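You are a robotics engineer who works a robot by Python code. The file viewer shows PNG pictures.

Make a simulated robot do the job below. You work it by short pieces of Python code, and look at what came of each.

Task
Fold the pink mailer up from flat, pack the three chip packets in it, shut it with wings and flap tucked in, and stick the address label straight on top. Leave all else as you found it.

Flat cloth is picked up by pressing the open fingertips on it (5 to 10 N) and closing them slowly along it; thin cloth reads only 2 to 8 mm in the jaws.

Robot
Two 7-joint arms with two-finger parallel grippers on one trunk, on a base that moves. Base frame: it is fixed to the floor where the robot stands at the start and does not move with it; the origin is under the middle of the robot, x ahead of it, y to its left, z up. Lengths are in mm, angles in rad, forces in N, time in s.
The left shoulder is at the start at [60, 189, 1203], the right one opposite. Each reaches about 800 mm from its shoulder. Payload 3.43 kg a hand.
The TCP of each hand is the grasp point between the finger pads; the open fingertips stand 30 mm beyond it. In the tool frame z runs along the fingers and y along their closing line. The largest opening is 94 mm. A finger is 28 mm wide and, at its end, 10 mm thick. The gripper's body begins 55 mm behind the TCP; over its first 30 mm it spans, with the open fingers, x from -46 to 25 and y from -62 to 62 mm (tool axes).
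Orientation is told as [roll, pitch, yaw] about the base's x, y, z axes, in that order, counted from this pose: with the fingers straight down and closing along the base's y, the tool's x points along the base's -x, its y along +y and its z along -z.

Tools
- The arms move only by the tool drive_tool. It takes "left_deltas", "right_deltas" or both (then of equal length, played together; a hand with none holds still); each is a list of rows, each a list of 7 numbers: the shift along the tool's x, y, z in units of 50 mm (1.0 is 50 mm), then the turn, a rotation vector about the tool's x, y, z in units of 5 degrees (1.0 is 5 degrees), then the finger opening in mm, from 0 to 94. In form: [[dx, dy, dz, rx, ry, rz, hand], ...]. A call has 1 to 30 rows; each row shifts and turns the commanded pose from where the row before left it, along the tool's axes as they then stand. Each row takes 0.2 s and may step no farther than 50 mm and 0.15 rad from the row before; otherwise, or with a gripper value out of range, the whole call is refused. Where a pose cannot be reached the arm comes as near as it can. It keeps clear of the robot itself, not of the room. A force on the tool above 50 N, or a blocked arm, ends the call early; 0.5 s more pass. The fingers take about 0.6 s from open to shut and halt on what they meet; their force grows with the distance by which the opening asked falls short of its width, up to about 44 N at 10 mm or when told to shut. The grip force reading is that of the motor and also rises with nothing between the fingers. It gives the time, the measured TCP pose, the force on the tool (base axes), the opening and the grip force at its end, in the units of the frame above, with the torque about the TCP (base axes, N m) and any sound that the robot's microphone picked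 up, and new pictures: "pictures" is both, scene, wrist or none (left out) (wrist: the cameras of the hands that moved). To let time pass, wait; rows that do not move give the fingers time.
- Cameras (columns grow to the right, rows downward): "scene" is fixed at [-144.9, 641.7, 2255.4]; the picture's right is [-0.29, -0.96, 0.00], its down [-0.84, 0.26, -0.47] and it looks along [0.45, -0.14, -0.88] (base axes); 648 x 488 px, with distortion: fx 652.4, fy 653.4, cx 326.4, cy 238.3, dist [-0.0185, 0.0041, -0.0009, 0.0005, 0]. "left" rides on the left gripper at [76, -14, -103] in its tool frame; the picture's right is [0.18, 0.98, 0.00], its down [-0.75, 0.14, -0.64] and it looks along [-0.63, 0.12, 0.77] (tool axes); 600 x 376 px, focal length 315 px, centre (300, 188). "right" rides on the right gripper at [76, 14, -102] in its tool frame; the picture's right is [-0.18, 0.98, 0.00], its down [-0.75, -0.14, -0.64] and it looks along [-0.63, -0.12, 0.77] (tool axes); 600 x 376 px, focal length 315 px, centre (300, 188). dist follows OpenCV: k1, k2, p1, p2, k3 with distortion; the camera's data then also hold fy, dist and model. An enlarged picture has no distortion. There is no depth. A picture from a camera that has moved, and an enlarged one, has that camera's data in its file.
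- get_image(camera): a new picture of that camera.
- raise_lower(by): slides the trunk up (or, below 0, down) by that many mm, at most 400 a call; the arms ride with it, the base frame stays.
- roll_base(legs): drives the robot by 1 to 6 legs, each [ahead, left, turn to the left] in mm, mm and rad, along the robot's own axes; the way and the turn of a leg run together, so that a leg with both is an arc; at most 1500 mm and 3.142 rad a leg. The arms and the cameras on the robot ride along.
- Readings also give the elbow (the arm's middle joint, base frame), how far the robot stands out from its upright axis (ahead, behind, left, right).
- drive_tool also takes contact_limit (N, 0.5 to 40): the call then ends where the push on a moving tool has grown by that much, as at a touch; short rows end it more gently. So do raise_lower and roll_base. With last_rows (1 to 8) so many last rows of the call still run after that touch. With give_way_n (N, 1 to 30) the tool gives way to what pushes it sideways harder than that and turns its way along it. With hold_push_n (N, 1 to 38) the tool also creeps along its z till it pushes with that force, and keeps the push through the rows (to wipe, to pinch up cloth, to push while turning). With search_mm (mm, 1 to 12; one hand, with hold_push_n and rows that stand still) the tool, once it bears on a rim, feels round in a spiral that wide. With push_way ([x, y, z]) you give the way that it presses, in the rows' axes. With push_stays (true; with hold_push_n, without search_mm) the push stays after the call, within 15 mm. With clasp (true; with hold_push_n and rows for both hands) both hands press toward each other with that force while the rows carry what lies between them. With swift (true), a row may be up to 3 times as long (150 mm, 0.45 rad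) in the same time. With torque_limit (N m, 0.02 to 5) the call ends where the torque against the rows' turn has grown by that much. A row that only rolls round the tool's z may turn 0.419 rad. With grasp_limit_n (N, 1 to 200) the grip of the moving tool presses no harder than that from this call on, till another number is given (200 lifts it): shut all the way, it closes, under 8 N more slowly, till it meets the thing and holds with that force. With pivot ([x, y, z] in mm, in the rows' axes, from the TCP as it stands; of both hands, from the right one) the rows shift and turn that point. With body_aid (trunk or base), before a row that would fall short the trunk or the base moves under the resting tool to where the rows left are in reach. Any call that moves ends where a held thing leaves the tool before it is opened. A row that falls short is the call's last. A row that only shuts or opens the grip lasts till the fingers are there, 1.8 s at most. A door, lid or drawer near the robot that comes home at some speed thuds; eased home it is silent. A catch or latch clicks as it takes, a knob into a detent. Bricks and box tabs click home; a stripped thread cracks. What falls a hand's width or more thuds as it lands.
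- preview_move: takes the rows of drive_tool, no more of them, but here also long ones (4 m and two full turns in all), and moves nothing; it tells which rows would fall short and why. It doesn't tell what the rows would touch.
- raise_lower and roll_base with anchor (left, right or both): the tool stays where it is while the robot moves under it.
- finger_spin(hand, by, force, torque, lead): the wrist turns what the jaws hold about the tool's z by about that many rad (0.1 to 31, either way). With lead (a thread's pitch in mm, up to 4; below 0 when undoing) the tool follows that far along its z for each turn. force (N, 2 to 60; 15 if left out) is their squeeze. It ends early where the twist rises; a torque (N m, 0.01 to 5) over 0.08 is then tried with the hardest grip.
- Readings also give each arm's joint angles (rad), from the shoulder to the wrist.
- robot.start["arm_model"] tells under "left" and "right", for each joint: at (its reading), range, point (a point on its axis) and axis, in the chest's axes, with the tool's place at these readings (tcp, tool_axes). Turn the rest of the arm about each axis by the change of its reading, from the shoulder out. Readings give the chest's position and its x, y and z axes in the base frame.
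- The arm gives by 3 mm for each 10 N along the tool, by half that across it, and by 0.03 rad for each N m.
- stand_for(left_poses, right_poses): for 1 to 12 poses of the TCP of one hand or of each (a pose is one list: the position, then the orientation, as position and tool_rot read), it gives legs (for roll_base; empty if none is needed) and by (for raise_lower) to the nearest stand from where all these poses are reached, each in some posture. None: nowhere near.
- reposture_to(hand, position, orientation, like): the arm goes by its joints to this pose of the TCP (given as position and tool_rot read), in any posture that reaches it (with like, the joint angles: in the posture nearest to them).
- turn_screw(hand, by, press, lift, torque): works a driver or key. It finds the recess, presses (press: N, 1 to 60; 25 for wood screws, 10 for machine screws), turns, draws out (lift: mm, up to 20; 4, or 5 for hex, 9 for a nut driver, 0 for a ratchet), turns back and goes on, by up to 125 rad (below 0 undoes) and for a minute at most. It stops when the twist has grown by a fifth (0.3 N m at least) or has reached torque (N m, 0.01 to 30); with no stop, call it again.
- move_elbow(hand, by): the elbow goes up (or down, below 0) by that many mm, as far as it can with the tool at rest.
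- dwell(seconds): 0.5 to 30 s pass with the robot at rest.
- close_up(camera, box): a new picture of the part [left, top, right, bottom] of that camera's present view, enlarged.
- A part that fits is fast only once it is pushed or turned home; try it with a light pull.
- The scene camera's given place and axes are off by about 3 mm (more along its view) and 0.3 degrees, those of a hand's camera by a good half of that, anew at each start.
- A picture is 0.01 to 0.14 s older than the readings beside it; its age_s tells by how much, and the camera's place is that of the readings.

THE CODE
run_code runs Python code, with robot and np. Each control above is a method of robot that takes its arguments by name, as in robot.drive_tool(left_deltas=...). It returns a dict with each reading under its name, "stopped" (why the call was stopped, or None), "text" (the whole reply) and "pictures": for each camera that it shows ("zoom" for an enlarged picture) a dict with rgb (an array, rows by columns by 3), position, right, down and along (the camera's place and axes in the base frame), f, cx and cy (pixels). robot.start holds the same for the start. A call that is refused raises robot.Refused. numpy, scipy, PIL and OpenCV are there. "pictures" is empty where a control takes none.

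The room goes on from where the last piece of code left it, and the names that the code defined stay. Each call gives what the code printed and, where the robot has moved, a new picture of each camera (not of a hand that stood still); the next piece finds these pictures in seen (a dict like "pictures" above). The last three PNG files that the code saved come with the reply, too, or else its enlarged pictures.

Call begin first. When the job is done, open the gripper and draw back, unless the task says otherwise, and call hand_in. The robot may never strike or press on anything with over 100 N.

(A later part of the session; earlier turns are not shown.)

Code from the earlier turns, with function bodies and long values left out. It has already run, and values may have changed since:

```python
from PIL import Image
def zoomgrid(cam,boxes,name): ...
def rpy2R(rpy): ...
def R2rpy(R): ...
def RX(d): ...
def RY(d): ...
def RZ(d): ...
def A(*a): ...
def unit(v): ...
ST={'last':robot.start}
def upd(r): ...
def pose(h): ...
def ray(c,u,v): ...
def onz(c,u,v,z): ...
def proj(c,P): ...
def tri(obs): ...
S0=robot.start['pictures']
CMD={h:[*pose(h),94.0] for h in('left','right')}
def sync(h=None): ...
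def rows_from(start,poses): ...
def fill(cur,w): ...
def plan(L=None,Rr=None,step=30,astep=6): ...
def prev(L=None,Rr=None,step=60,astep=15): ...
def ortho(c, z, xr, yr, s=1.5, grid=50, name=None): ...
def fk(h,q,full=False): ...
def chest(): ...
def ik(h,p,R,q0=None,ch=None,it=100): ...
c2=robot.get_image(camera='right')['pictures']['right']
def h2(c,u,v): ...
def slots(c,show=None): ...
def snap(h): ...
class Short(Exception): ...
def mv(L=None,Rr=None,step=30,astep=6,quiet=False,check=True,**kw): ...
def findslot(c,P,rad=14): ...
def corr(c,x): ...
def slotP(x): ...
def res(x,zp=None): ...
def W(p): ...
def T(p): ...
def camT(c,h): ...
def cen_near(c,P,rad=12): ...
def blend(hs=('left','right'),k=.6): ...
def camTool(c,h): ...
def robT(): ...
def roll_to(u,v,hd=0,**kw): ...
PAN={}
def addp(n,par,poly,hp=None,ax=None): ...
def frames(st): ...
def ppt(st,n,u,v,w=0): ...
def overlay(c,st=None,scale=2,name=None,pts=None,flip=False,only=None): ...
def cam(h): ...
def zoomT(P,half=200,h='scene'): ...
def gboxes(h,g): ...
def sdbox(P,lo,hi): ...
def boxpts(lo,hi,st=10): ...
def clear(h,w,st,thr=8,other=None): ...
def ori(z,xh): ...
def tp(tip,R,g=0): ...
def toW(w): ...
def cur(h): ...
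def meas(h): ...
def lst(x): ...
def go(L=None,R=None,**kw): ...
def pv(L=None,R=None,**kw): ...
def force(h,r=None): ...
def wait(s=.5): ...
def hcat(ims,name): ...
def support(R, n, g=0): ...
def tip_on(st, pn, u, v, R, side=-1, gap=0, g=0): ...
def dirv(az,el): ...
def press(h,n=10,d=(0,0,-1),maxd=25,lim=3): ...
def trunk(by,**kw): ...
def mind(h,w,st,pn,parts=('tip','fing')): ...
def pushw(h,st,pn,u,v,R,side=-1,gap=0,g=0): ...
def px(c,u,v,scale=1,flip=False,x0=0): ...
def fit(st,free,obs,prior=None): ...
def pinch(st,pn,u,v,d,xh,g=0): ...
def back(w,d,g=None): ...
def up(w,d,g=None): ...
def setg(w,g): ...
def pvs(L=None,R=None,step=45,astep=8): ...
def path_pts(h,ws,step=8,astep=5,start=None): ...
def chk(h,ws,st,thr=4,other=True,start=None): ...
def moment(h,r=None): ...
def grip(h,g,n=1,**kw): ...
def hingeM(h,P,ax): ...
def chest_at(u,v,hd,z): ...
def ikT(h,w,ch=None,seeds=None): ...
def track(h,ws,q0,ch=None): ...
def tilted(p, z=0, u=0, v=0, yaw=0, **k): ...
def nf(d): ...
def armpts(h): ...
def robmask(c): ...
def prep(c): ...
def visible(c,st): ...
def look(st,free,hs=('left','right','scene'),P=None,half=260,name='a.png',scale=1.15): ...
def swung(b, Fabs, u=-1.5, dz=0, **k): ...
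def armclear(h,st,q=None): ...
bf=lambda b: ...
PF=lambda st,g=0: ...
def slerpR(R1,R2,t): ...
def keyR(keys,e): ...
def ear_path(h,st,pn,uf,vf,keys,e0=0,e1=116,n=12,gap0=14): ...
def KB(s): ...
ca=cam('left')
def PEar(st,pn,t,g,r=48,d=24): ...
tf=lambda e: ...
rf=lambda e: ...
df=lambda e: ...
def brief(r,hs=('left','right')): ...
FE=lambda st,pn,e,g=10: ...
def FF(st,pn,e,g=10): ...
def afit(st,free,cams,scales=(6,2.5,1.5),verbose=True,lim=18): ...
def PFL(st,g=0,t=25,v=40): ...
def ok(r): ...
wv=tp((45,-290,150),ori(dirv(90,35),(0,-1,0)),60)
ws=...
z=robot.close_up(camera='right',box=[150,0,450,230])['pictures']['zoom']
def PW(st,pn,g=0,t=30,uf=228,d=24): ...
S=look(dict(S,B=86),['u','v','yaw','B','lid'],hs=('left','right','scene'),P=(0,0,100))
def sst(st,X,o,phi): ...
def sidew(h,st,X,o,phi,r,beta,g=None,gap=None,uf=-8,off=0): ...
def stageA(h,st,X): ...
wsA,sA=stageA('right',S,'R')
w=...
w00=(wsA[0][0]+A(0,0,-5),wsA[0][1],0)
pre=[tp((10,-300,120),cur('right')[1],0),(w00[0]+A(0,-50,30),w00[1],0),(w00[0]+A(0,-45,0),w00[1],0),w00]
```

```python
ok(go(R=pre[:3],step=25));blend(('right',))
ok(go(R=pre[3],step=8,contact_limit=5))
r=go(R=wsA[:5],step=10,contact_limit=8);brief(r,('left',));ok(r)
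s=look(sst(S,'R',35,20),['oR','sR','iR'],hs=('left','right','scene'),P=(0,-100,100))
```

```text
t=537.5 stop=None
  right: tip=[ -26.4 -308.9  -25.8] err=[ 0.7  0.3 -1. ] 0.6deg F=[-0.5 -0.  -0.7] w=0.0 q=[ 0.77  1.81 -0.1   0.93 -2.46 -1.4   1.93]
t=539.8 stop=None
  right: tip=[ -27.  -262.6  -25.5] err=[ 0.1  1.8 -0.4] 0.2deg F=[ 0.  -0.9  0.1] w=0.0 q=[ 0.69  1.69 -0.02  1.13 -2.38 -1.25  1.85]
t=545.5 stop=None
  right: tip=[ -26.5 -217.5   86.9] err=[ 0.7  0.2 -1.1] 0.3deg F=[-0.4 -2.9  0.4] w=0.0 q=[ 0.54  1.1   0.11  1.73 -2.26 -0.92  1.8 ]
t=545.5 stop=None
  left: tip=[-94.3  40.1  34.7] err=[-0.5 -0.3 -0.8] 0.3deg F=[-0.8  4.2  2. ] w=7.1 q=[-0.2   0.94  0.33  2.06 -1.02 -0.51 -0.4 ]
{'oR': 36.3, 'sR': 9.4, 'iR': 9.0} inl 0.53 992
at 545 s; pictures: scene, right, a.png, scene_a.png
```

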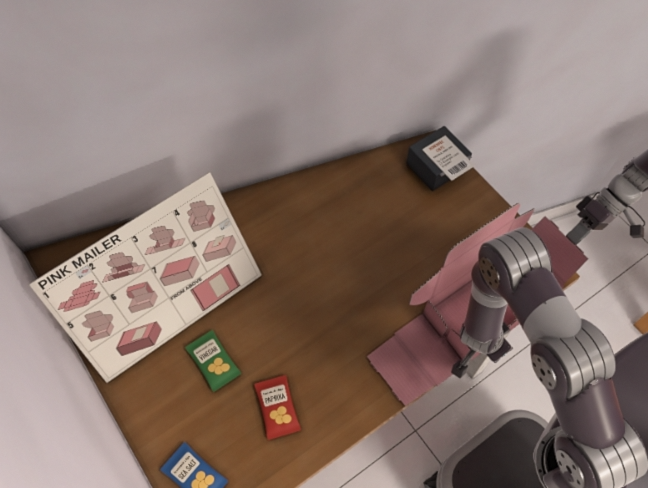

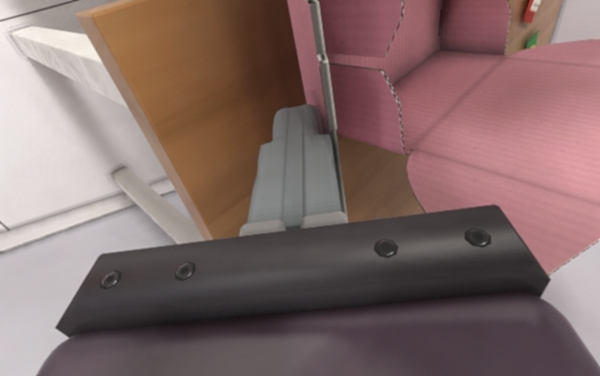

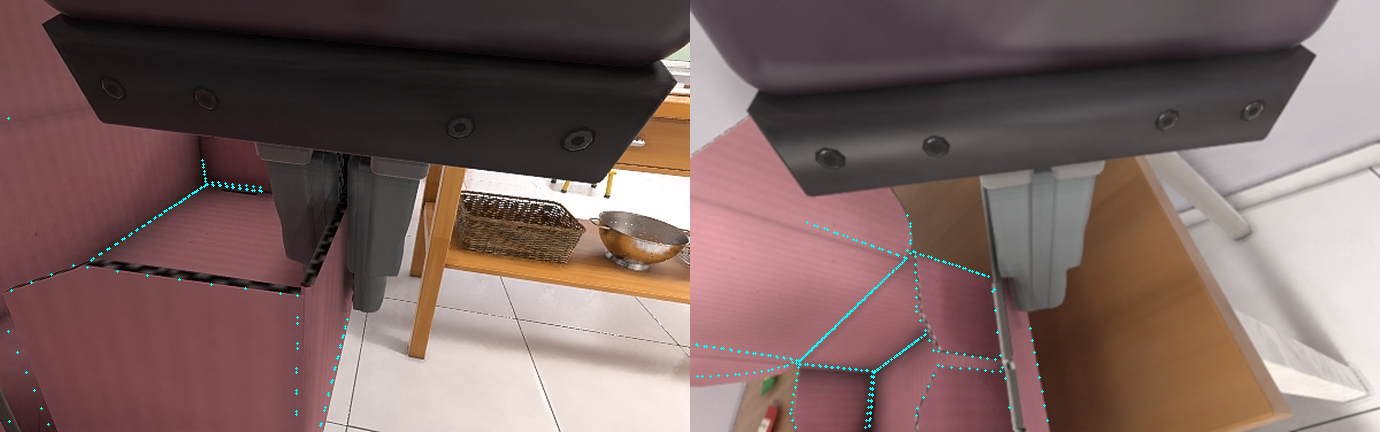

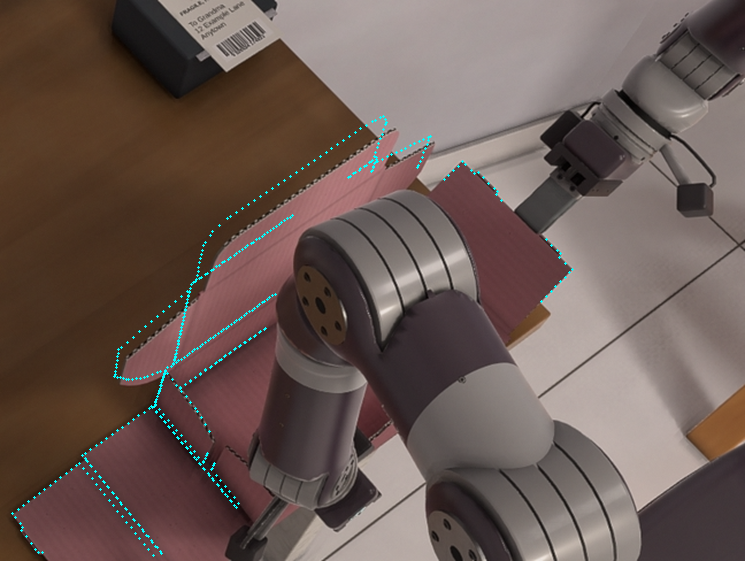

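```python
s2=look(dict(s,z=1,pitch=-1,roll=0),['u','v','z','yaw','pitch','roll','B','oR','sR'],hs=('left','right','scene'),P=(0,-100,100))
def selfgap(st,a,b):
    F=frames(st);P=PAN[a]['edge']@F[a][0].T+F[a][1];Q=PAN[b]['pts']@F[b][0].T+F[b][1]
    return np.sqrt(((P[:,None]-Q[None])**2).sum(2).min())
print([round(selfgap(sst(s2,'R',o,p),'iR','wR'),1) for o,p in((55,20),(65,25),(75,25),(85,25))])
```

```text
{'u': -18.8, 'v': 2.1, 'z': 0.5, 'yaw': 0.7, 'pitch': -1.1, 'roll': -0.1, 'B': 90.8, 'oR': 36.3, 'sR': 9.6} inl 0.77 1019
[np.float64(10.7), np.float64(4.4), np.float64(3.1), np.float64(2.3)]
at 545 s; pictures: a.png, scene_a.png
```

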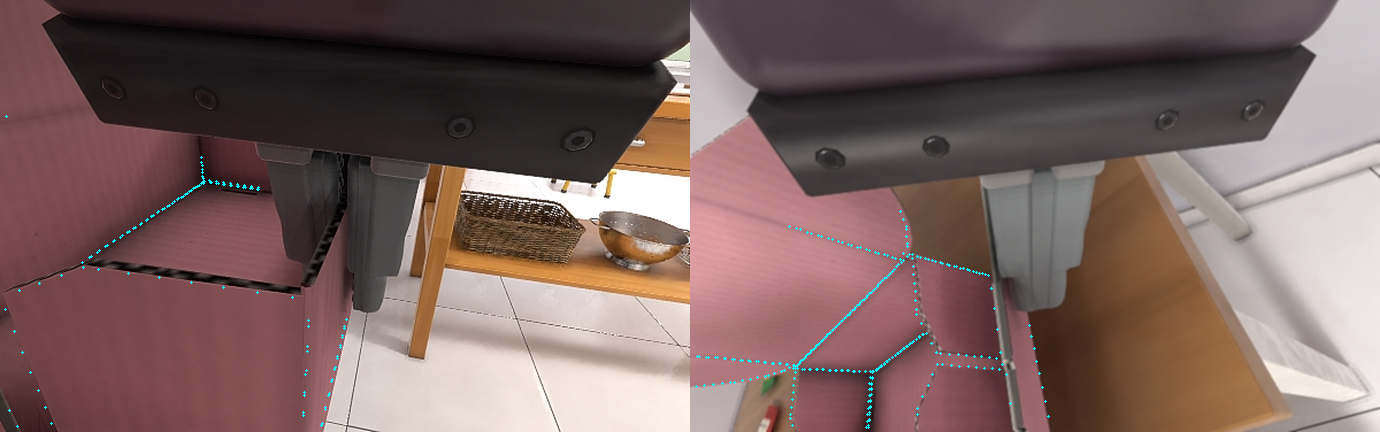

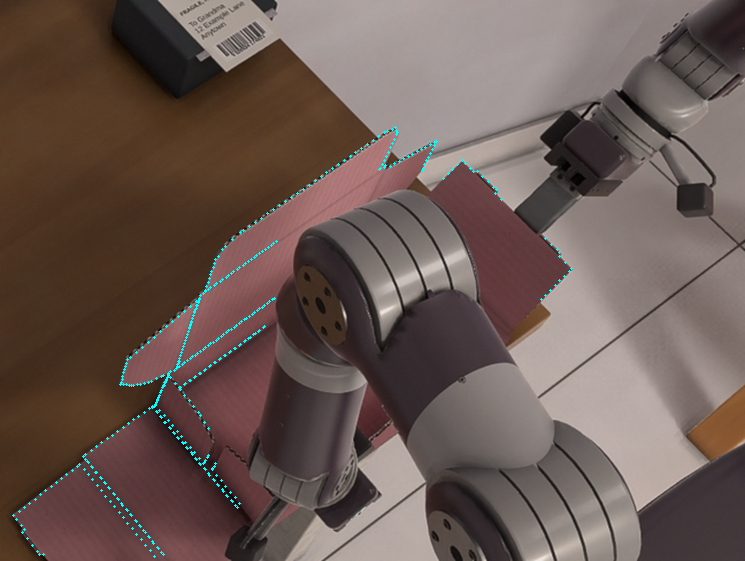

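```python
for w in wsA[5:]:
    r=go(R=w,step=6,contact_limit=6,quiet=True);print(force('right').round(1),force('left').round(1))
    if r['stopped']:break
s=look(sst(s2,'R',86,36),['oR','sR','B','pitch'],hs=('left','right','scene'),P=(0,-100,100))
```

```text
[-0.1 -0.3 -1.6] [0.  0.4 3. ]
[-0.7 -0.5  0.5] [0.6 0.3 2.6]
[ 0.9 -0.7  0. ] [-0.4  1.1  2. ]
[-0.  -0.7  0.2] [-0.6  0.4  2.3]
[-0.5 -1.4  0.2] [0.1 2.3 2.6]
{'oR': 87.2, 'sR': 23.0, 'B': 92.9, 'pitch': 1.6} inl 0.69 888
at 555 s; pictures: scene, right, a.png, scene_a.png
```

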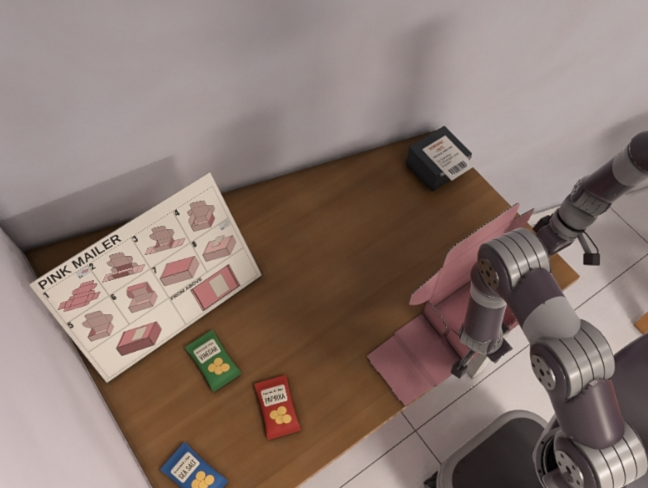

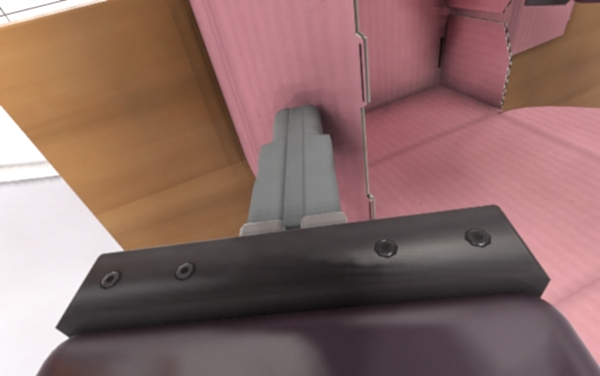

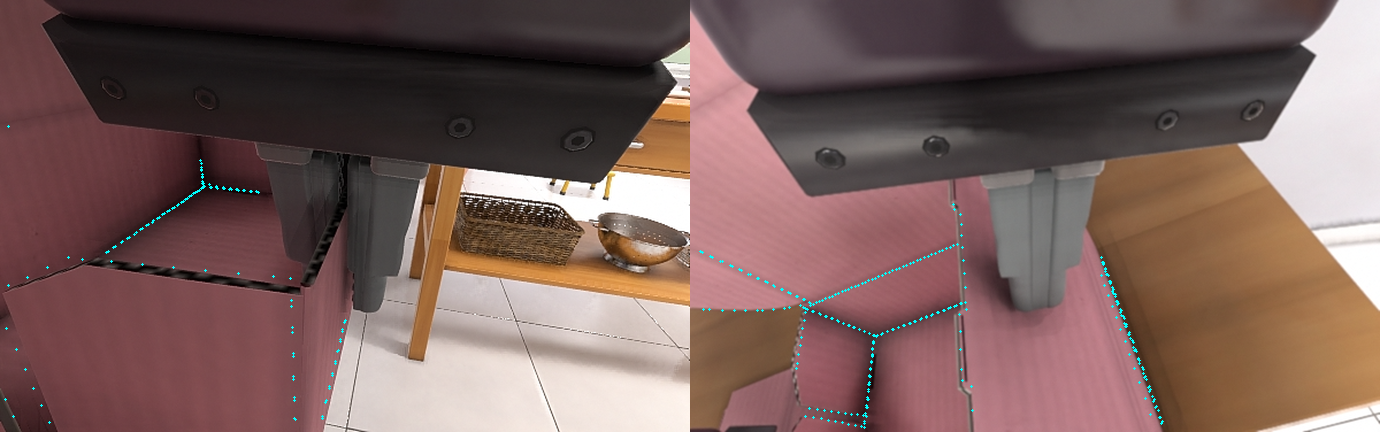

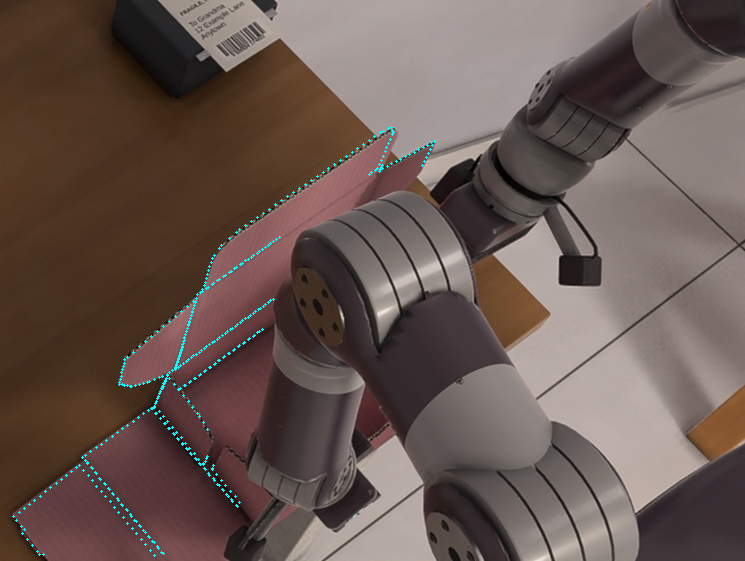

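```python
PHI=[30,60,75,90,100,110,120,135,150,180];BET=[22,18,16,15,12,9,6,3,0,0];GAP=[16,16,11,5,2,1.5,1.5,1.5,2,2]
def rollw(h,st,X,phi,g=None,r=54):
    return sidew(h,st,X,90,phi,r,float(np.interp(phi,PHI,BET)),g,float(np.interp(phi,PHI,GAP)))
def rollseq(h,st,X,phis,g0):
    out=[];g=g0
    for p in phis:
        gi=rollw(h,st,X,p)[2]
        if abs(gi-g)>=3.1: g=g+np.clip(gi-g,-8,8)
        out.append(rollw(h,st,X,p,g))
    return out
S.update(u=-19.3,v=2,yaw=.3,B=91,lid=-2.5,pitch=0,roll=0,z=0)
ph1=np.arange(33,92,3);ws1=rollseq('right',S,'R',ph1,0)
ph2=np.arange(93,178,3);ws2=rollseq('right',S,'R',ph2,ws1[-1][2])
IGN=()
for p,w in list(zip(np.r_[ph1,ph2],ws1+ws2))[::4]:print(p,round(w[2]),np.round(w[0]+30*w[1][:,2]),{k:v for k,v in clear('right',w,sst(S,'R',90,p),5,cur('left')).items()})
print(pvs(R=(ws1+ws2)[::4]))
```

```text
33 8 [-27. -92. 134.] {'tip+:iR': 0.1}
45 40 [-27. -97. 122.] {'tip+:iR': 0.3}
57 61 [-27. -98. 110.] {'tip+:iR': 0.3}
69 65 [-27. -94.  99.] {'tip+:iR': 0.1}
81 65 [-27. -90.  89.] {'tip+:iR': 0.2}
93 62 [-27. -87.  79.] {'tip-:oR': 4.1, 'tip+:iR': 0.3}
105 59 [-27. -87.  70.] {'tip-:eFR': 3.1, 'tip-:oR': 2.4, 'tip+:iR': 0.3}
117 55 [-27. -88.  62.] {'tip-:eFR': 3.2, 'tip-:oR': 2.5, 'tip+:iR': 0.2}
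129 52 [-27. -91.  53.] {'tip-:eFR': 4.9, 'tip-:oR': 4.3, 'tip+:iR': -0.2}
141 45 [-27. -94.  46.] {'tip-:eFR': 4.1, 'tip-:oR': 3.5, 'fing-:oR': 4.4, 'fing-:sR': 4.6, 'tip+:iR': -0.4}
153 37 [-27. -99.  39.] {'tip-:eFR': 4.9, 'tip-:oR': 4.2, 'fing-:oR': 4.2, 'fing-:sR': 4.2, 'tip+:iR': -0.2}
165 28 [ -27. -104.   33.] {'tip-:oR': 4.5, 'fing-:oR': 4.5, 'fing-:sR': 4.5, 'tip+:iR': -0.1}
177 17 [ -27. -109.   30.] {'tip-:oR': 4.8, 'fing-:oR': 4.8, 'fing+:sR': 2.3, 'fing-:sR': 4.8, 'tip+:iR': -0.4, 'fing+:iR': 1.2}
n=13 right hand would fall short: row 11 (row 11: joint 7 at its end (1 is at the shoulder); short by 7.0 mm and 0.035 rad; another posture of the arm reaches the last pose; with body_aid the robot looks for a place from which the rows are in reach)
at 555 s; pictures: scene
```

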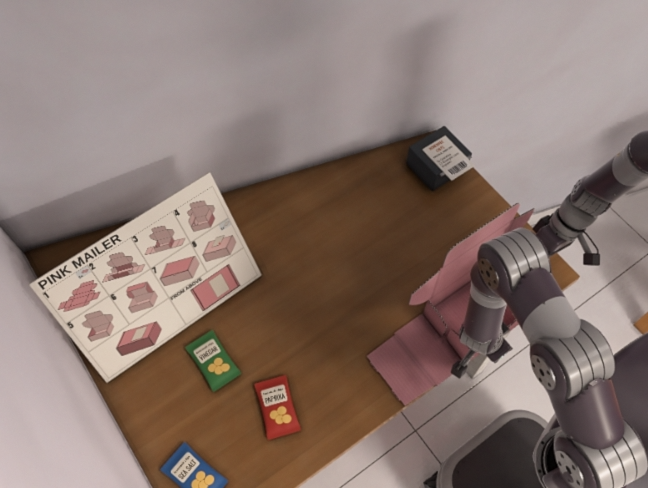

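```python
def sidew(h,st,X,o,phi,r,beta,g=None,gap=None,uf=-8,off=0,lean=0):
    sg=1 if X=='L' else -1;s_=sst(st,X,o,phi);Rb,tb=frames(st)['base']
    out=Rb@A(0,sg,0);zz=A(0,0,1);be=np.radians(beta);fw=Rb@A(1,0,0)
    a=-np.sin(be)*out-np.cos(be)*zz;b=-np.cos(be)*out+np.sin(be)*zz
    a=a*np.cos(np.radians(lean))+fw*np.sin(np.radians(lean));R=ori(a,-fw)
    m=frames(s_)['i'+X][0][:,2];P=ppt(s_,'i'+X,uf,sg*(202+r))
    Cm=P-m*(1.5+4.5*abs(b@m)+11*abs(R[:,0]@m)+off);C1=Cm-5*b
    if g is None: g=float(np.clip((115+gap-(C1-tb)@out)/np.cos(be),0,94))
    w=tp(C1-b*g/2,R,g)
    if o+phi<100:
        for k in range(60):
            if min(mind(h,w,s_,p+X) for p in'ios')>-1.0+off:break
            w=(w[0]-m,R,g)
    return w
GAP=[16,16,11,5,2,1,.5,.5,1,1]
def rollw(h,st,X,phi,g=None,r=54):
    return sidew(h,st,X,90,phi,r,float(np.interp(phi,PHI,BET)),g,float(np.interp(phi,PHI,GAP)),lean=float(np.interp(phi,[30,80],[0,18])),uf=float(np.interp(phi,[30,80],[-8,-5])))
ws1=rollseq('right',S,'R',ph1,0);ws2=rollseq('right',S,'R',ph2,ws1[-1][2])
for p,w in list(zip(np.r_[ph1,ph2],ws1+ws2))[::4]:print(p,round(w[2]),np.round(w[0]+30*w[1][:,2]),{k:v for k,v in clear('right',w,sst(S,'R',90,p),3,cur('left')).items()})
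print(pvs(R=(ws1+ws2)[::2]))
```

```text
33 8 [-27. -92. 134.] {'tip+:iR': 0.1}
45 40 [-26. -97. 122.] {'tip+:iR': 0.2}
57 60 [-25. -99. 111.] {'tip+:iR': 0.2}
69 64 [-24. -94. 102.] {'tip+:iR': -0.1}
81 64 [-24. -90.  92.] {'tip+:iR': -0.4}
93 64 [-24. -88.  82.] {'tip+:iR': -0.5}
105 60 [-24. -87.  73.] {'tip-:oR': 2.4, 'tip+:iR': -0.7}
117 57 [-24. -87.  64.] {'tip-:oR': 2.4, 'tip+:iR': -0.2}
129 50 [-24. -89.  55.] {'tip-:eFR': 1.2, 'tip-:oR': 0.5, 'fing-:oR': 2.4, 'tip-:sR': 2.7, 'fing-:sR': 2.7, 'tip+:iR': 0.5}
141 43 [-24. -92.  47.] {'tip-:eFR': 1.4, 'fing-:eFR': 2.7, 'tip-:oR': 0.7, 'fing-:oR': 1.5, 'fing-:sR': 1.9, 'tip+:iR': 1.0}
153 35 [-24. -96.  40.] {'tip-:eFR': 1.7, 'fing-:eFR': 1.9, 'tip-:oR': 1.0, 'fing-:oR': 1.0, 'fing-:sR': 1.0, 'tip+:iR': 0.4}
165 25 [ -24. -102.   33.] {'tip-:eFR': 1.7, 'fing-:eFR': 1.7, 'tip-:oR': 1.0, 'fing-:oR': 1.0, 'fing-:sR': 1.0, 'tip+:iR': -0.5}
177 13 [ -24. -107.   30.] {'tip-:eFR': 1.7, 'fing-:eFR': 1.7, 'tip-:oR': 1.0, 'fing-:oR': 1.0, 'fing+:sR': 2.5, 'fing-:sR': 1.0, 'tip+:iR': -0.5, 'fing+:iR': 1.1}
ok
at 555 s; pictures: scene
```

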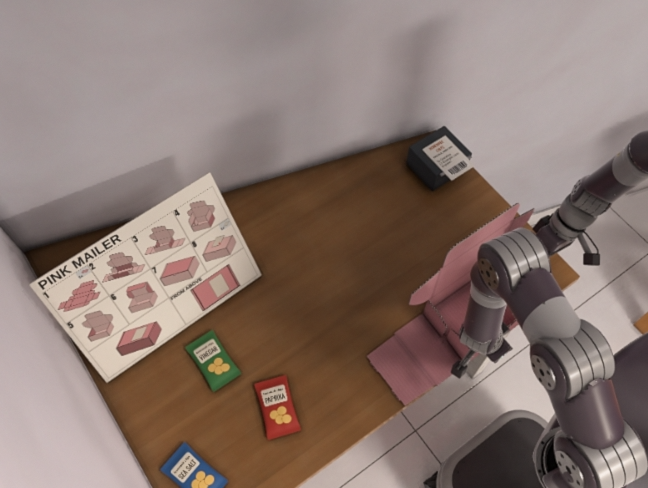

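```python
r=go(R=ws1[:10],contact_limit=9);ok(r)
wait(8)
r=go(R=ws1[10:],contact_limit=9);brief(r,('left',))
s=look(sst(S,'R',89,90),['oR','iR','B'],hs=('left','right','scene'),P=(0,-100,100))
```

```text
t=557.0 stop=None
  right: tip=[-26.3 -97.2 108.4] err=[-1.3  1.4 -0.1] 0.3deg F=[0.1 0.6 2.8] w=64.0 q=[-0.04  0.48  0.63  1.92 -1.25 -0.32  1.35]
t=567.4 stop=None
  right: tip=[-24.8 -86.1  82.9] err=[-1.1  2.2 -1.4] 0.3deg F=[ 0.9 -0.5  0.8] w=63.8 q=[-0.14  0.28  1.08  1.67 -0.68 -0.32  0.88]
t=567.4 stop=None
  left: tip=[-93.6  40.8  34.5] err=[ 0.2  0.3 -1. ] 0.3deg F=[-1.7  0.2  4.5] w=7.1 q=[-0.2   0.94  0.33  2.05 -1.02 -0.5  -0.4 ]
{'oR': 90.8, 'iR': 42.3, 'B': 91.5} inl 0.67 821
at 567 s; pictures: scene, right, a.png, scene_a.png
```

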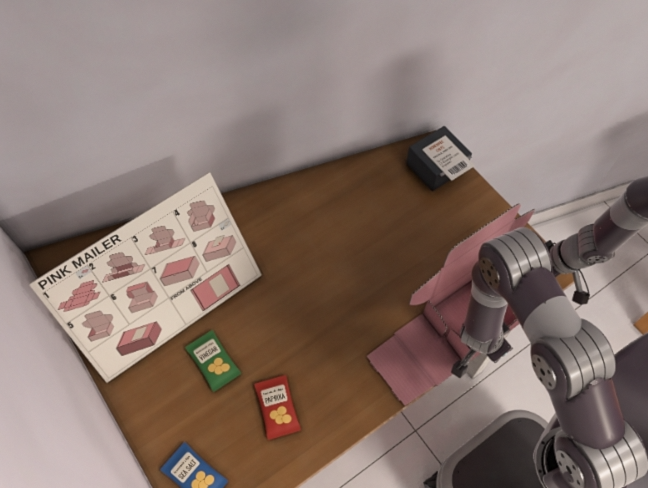

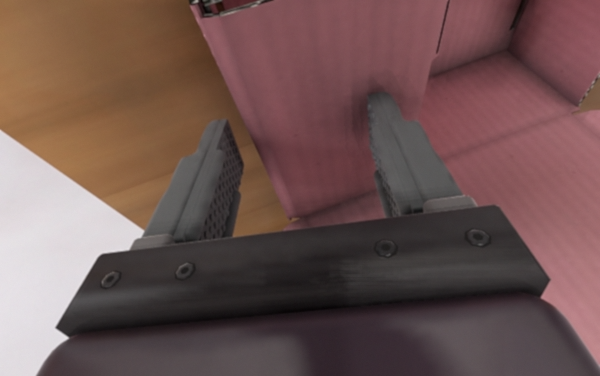

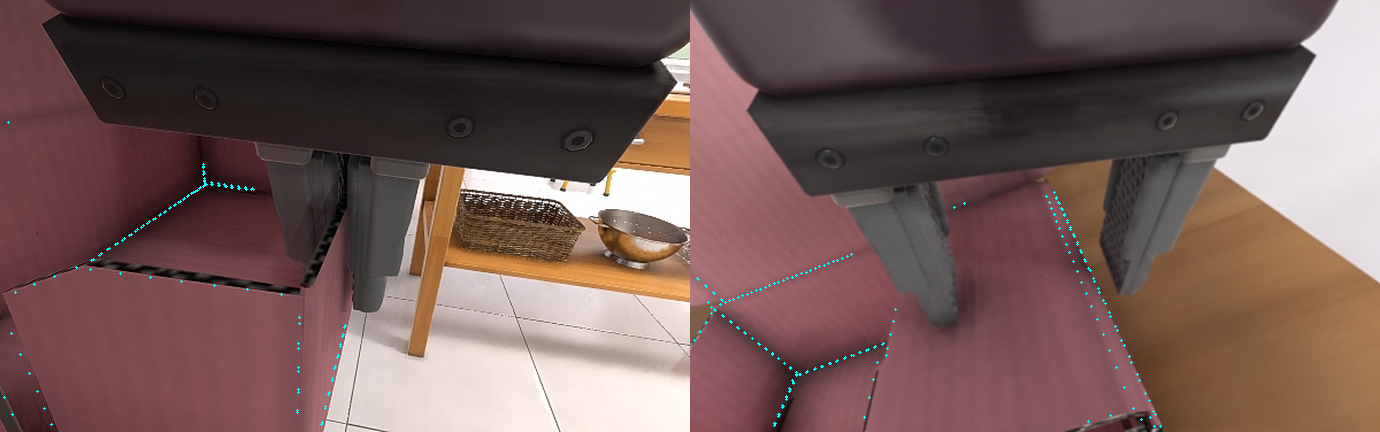

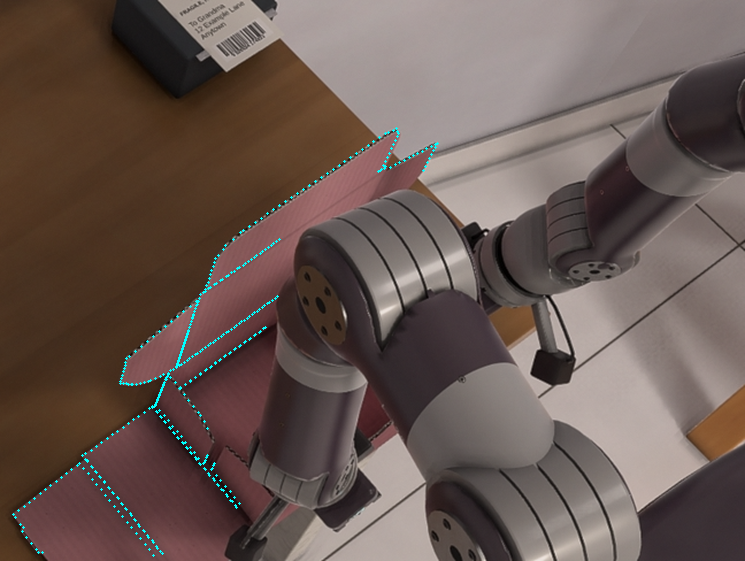

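```python
z=robot.close_up(camera='right',box=[170,0,330,90])['pictures']['zoom'];Image.fromarray(z['rgb'][::-1,::-1]).save('b.png')
r=go(R=ws2[:9],contact_limit=8);brief(r,('left',))
s=look(sst(S,'R',89,117),['oR','iR'],hs=('left','right'))
```

```text
t=569.5 stop=None
  right: tip=[-27.2 -86.6  63.7] err=[-3.4  0.9 -0.5] 0.1deg F=[ 0.5 -0.1  1.3] w=56.9 q=[-0.26  0.18  1.33  1.44 -0.23 -0.14  0.51]
t=569.5 stop=None
  left: tip=[-93.8  40.7  34.4] err=[ 0.1  0.1 -1.1] 0.2deg F=[-1.1  0.2  0. ] w=7.1 q=[-0.2   0.94  0.32  2.05 -1.02 -0.5  -0.4 ]
{'oR': 90.2, 'iR': 59.7} inl 0.58 293
at 570 s; pictures: scene, right, b.png, a.png
```

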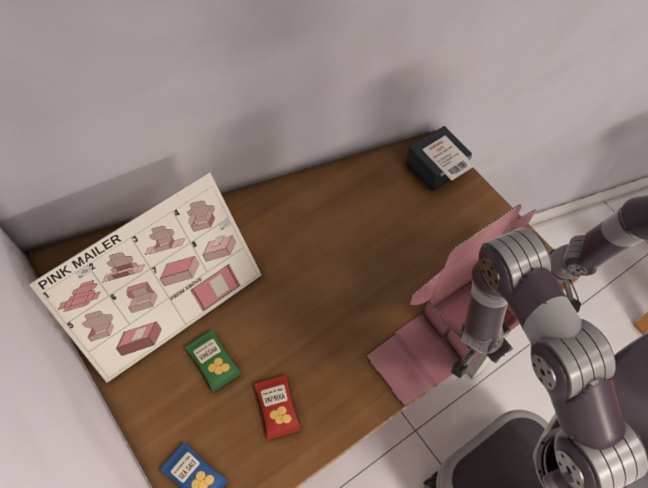

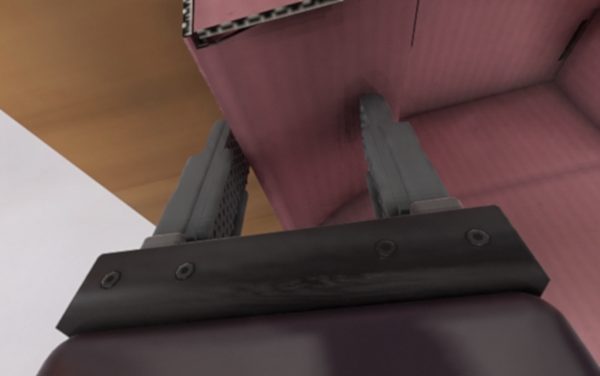

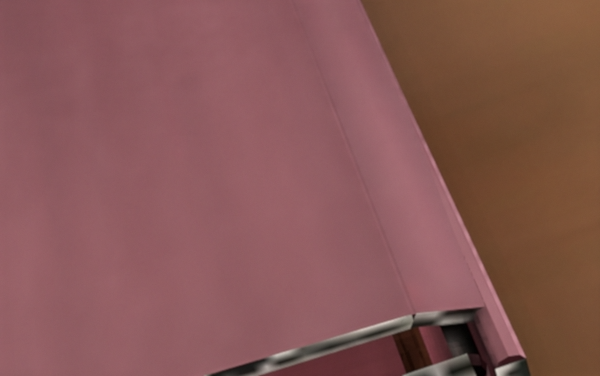

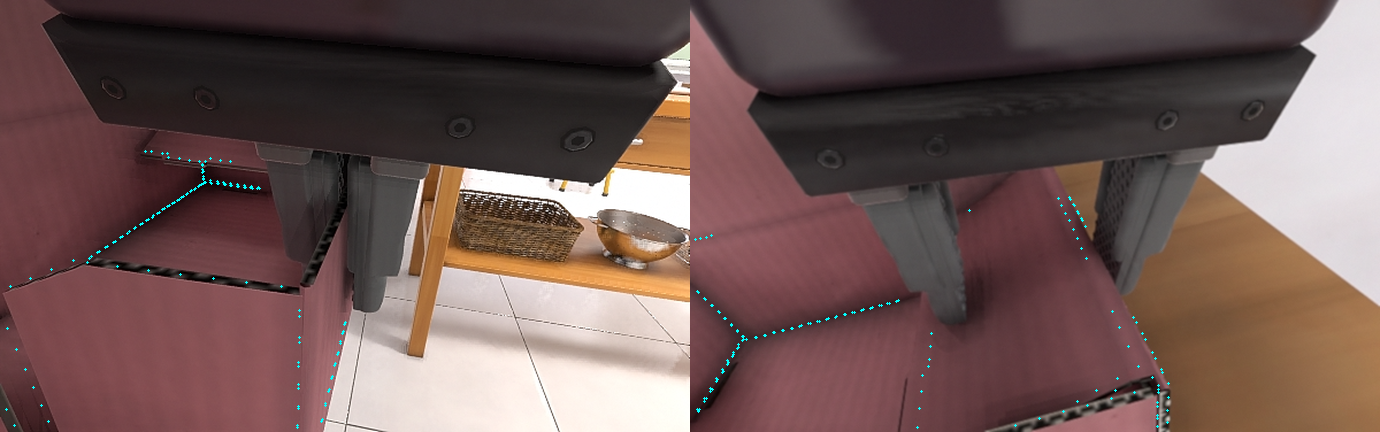

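```python
r=go(R=ws2[9:20],contact_limit=9);ok(r)
ca=cam('right')
r=go(R=ws2[20:],contact_limit=10);brief(r,('left',));print(r['right_grip_force'])
s=look(sst(S,'R',90,177),[],hs=('left','right'))
overlay(ca,None,1.2,'b.png',flip=True)
```

```text
t=571.7 stop=stopped in row 8 (right hand): the force on the tool changed by as much as was asked; the commanded pose now lies on the row's line, as far along as the tool got
  right: tip=[-25.7 -89.4  49.7] err=[-2.   5.6  8.1] 2.7deg F=[ 0.3 -0.4 -2. ] w=43.7 q=[-0.3   0.28  1.28  1.42  0.31 -0.17 -0.01]
Traceback (most recent call last):
  File "code88", line 2, in <module>
    r=go(R=ws2[9:20],contact_limit=9);ok(r)
                                      ~~^^^
  File "code76", line 2, in ok
    def ok(r): assert not (r['stopped'] or 'out of reach' in r['text']),'stopped'
                      ^^^^^^^^^^^^^^^^^^^^^^^^^^^^^^^^^^^^^^^^^^^^^^^^^
AssertionError: stopped
at 572 s; pictures: scene, right
```

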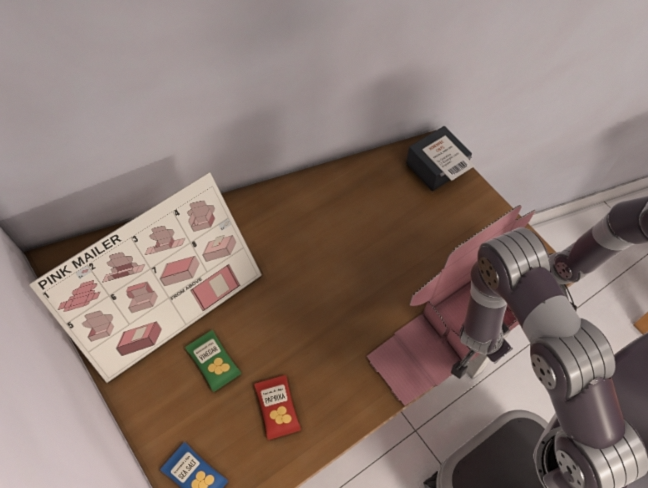

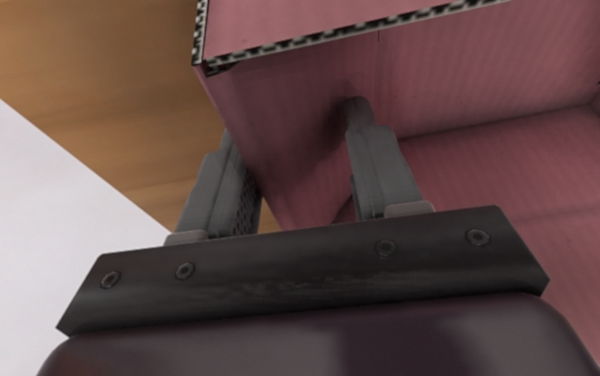

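```python
CMD['right'][2]=44
GAP=[16,16,11,5,3,3,3,3.5,3.5,3.5]
for p in(142,147,152,157,162,167,172):
    w=rollw('right',S,'R',p);g0=CMD['right'][2]
    if abs(w[2]-g0)<3.1: w=rollw('right',S,'R',p,g0)
    r=go(R=[(w[0]+A(0,0,0),w[1],g0),w],contact_limit=10,quiet=True);print(p,round(w[2],1),r['right_width'],r['right_grip_force'],force('right').round(1),force('left').round(1),[l for l in r['text'].split('\n') if 'sound' in l or 'heard' in l or 'click' in l])
    if r['stopped']:break
s=look(sst(S,'R',90,p),[],hs=('left','right'))
```

```text
142 44 43.8 0.8 [-0.3  2.9  0.6] [ 0.7 -2.6  2.4] []
147 44 43.7 0.6 [-0.4  1.7  2.9] [-0.9 -2.2  6.2] []
152 38.4 39.0 0.6 [-0.2  2.3  1.9] [-0.1 -1.5 -0.4] []
157 34.4 34.9 1.4 [-0.3  2.3 -0.4] [-0.5 -2.4 -0.3] []
162 30.1 30.3 1.2 [-0.8  2.8  3.5] [ 0.2 -2.5  1.6] []
167 25.6 26.9 5.6 [-1.3  8.9  5.7] [ 0.2 -6.5  2.2] []
172 20.9 24.5 16.4 [-4.9 11.8 11. ] [ 1.  -8.5  1.6] []
at 577 s; pictures: scene, right, a.png
```

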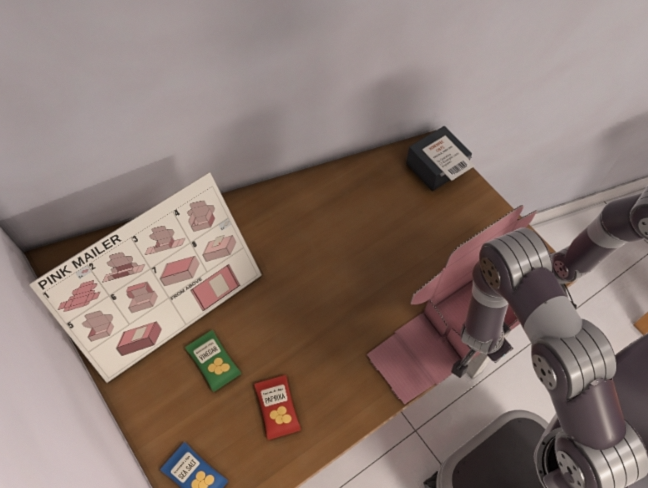

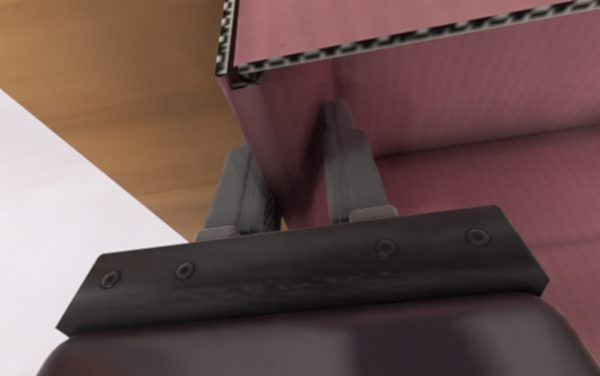

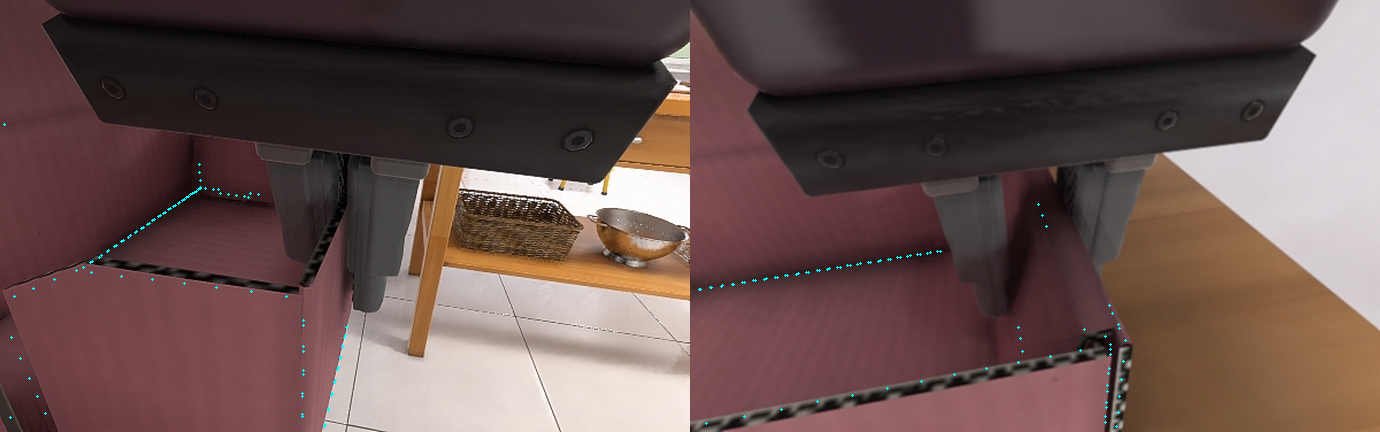

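```python
def snd(r): return [l for l in r['text'].split('\n') if not l.startswith(('t:','left_','right_','trunk','robot x','stands','chest','left joints allow','right joints allow','stops so far'))]
c=cur('right');print(c[0]+30*c[1][:,2],meas('right')[0]+30*meas('right')[1][:,2])
w=(c[0]+A(0,1.5,3),c[1],c[2])
r=go(R=[w,w]);print(r['right_grip_force'])
for lim in(20,30,42):
    r=go(R=[setg(w,0)]*3,grasp_limit_n=lim,quiet=True);wait(.5);print(lim,r['right_width'],r['right_grip_force'],force('right').round(1),force('left').round(1),snd(r),snd(ST['last']))
    if r['right_width']<16:break
s=look(sst(S,'R',90,178),[],hs=('left','right'))
```

```text
[ -23.734 -106.092   30.909] [ -22.363 -103.798   35.441]
t=577.8 stop=None
  right: tip=[ -21.9 -103.8   35.5] err=[2.  0.5 1.7] 0.7deg F=[-4.2  9.3  8.5] w=24.5 q=[-0.28  0.38  1.2   1.44  0.39 -0.2  -0.11]
16.5
20 23.8 18.4 [-2.2  6.7  5.8] [ 0.5 -7.1  1.3] [] []
30 20.6 26.5 [-1.1  4.   5.5] [ 0.7 -5.1  1.3] [] []
42 17.1 38.0 [-0.4 -0.2  6.3] [ 1.6 -1.8  1.4] [] []
at 582 s; pictures: scene, right, a.png
```

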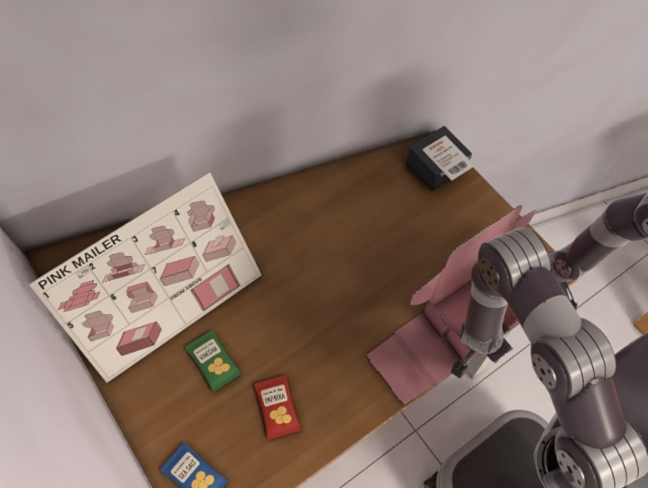

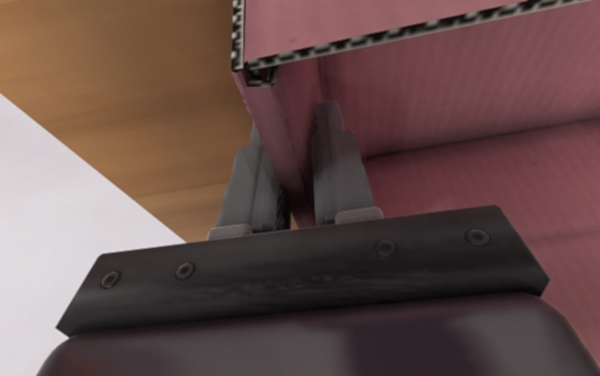

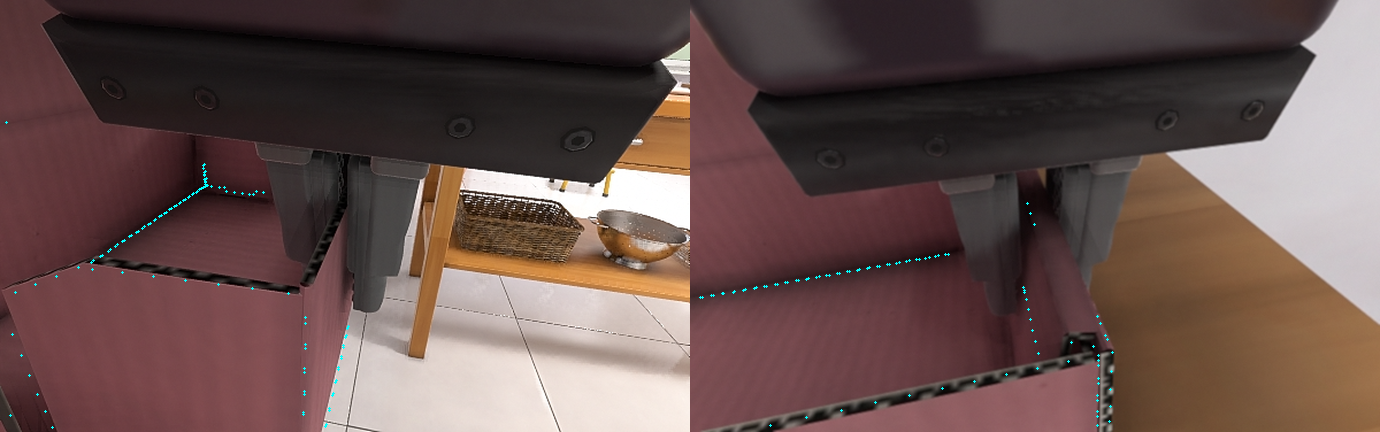

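```python
c=cur('right');w=(c[0]+A(0,3,1),c[1],30)
r=go(R=[w]*3,grasp_limit_n=200);print(r['right_grip_force'])
ca=cam('right');cb=zoomT((-20,-105,15),90,'left')
w2=(w[0]+A(0,2.5,-22),w[1],36)
print(w2[0]+30*w2[1][:,2],clear('right',w2,sst(S,'R',90,170),6))
hcat([overlay(ca,None,1.2,flip=True),overlay(cb,sst(S,'R',90,180),1.2,flip=True,only=('iR',))],'a.png')
```

```text
t=583.6 stop=None
  right: tip=[ -21.9 -104.    34.8] err=[ 1.8 -2.3 -0.1] 0.3deg F=[0.  0.5 0.4] w=29.8 q=[-0.29  0.41  1.17  1.46  0.45 -0.22 -0.16]
0.4
[-23.734 -99.092  12.909] {'tip+:base': 5.8, 'tip-:eFR': 4.7, 'fing-:eFR': 4.7, 'fbase-:eFR': 5.8, 'body:eFR': 5.6, 'tip-:oR': 4.1, 'fing-:oR': 4.1, 'fbase-:oR': 4.1, 'body:oR': 1.8, 'fing-:sR': 4.1, 'fbase-:sR': 4.1, 'body:sR': 1.0, 'body:iR': 1.0}
at 584 s; pictures: scene, right, a.png
```

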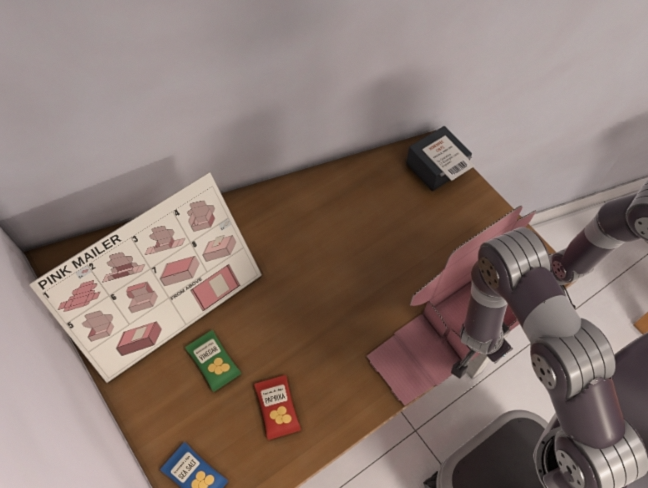

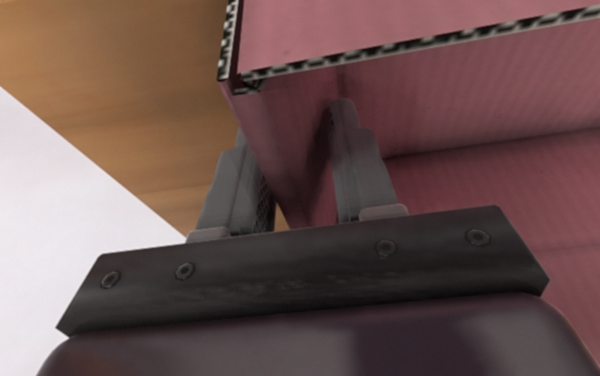

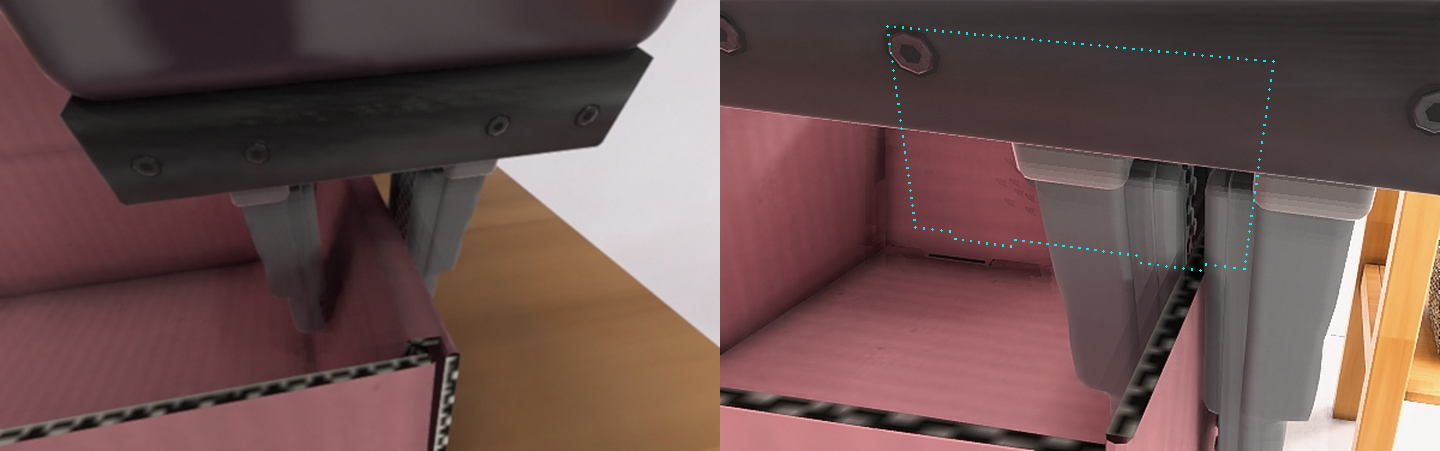

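```python
za=robot.close_up(camera='right',box=[190,30,310,105])['pictures']['zoom']
zb=robot.close_up(camera='left',box=[365,160,465,223])['pictures']['zoom']
hcat([overlay(camT(za,'right'),None,1.3,flip=True),overlay(camT(zb,'left'),None,1.3,flip=True)],'a.png')
cl=camT(zb,'left');cr=camT(za,'right')
```

```text
at 584 s; pictures: a.png
```

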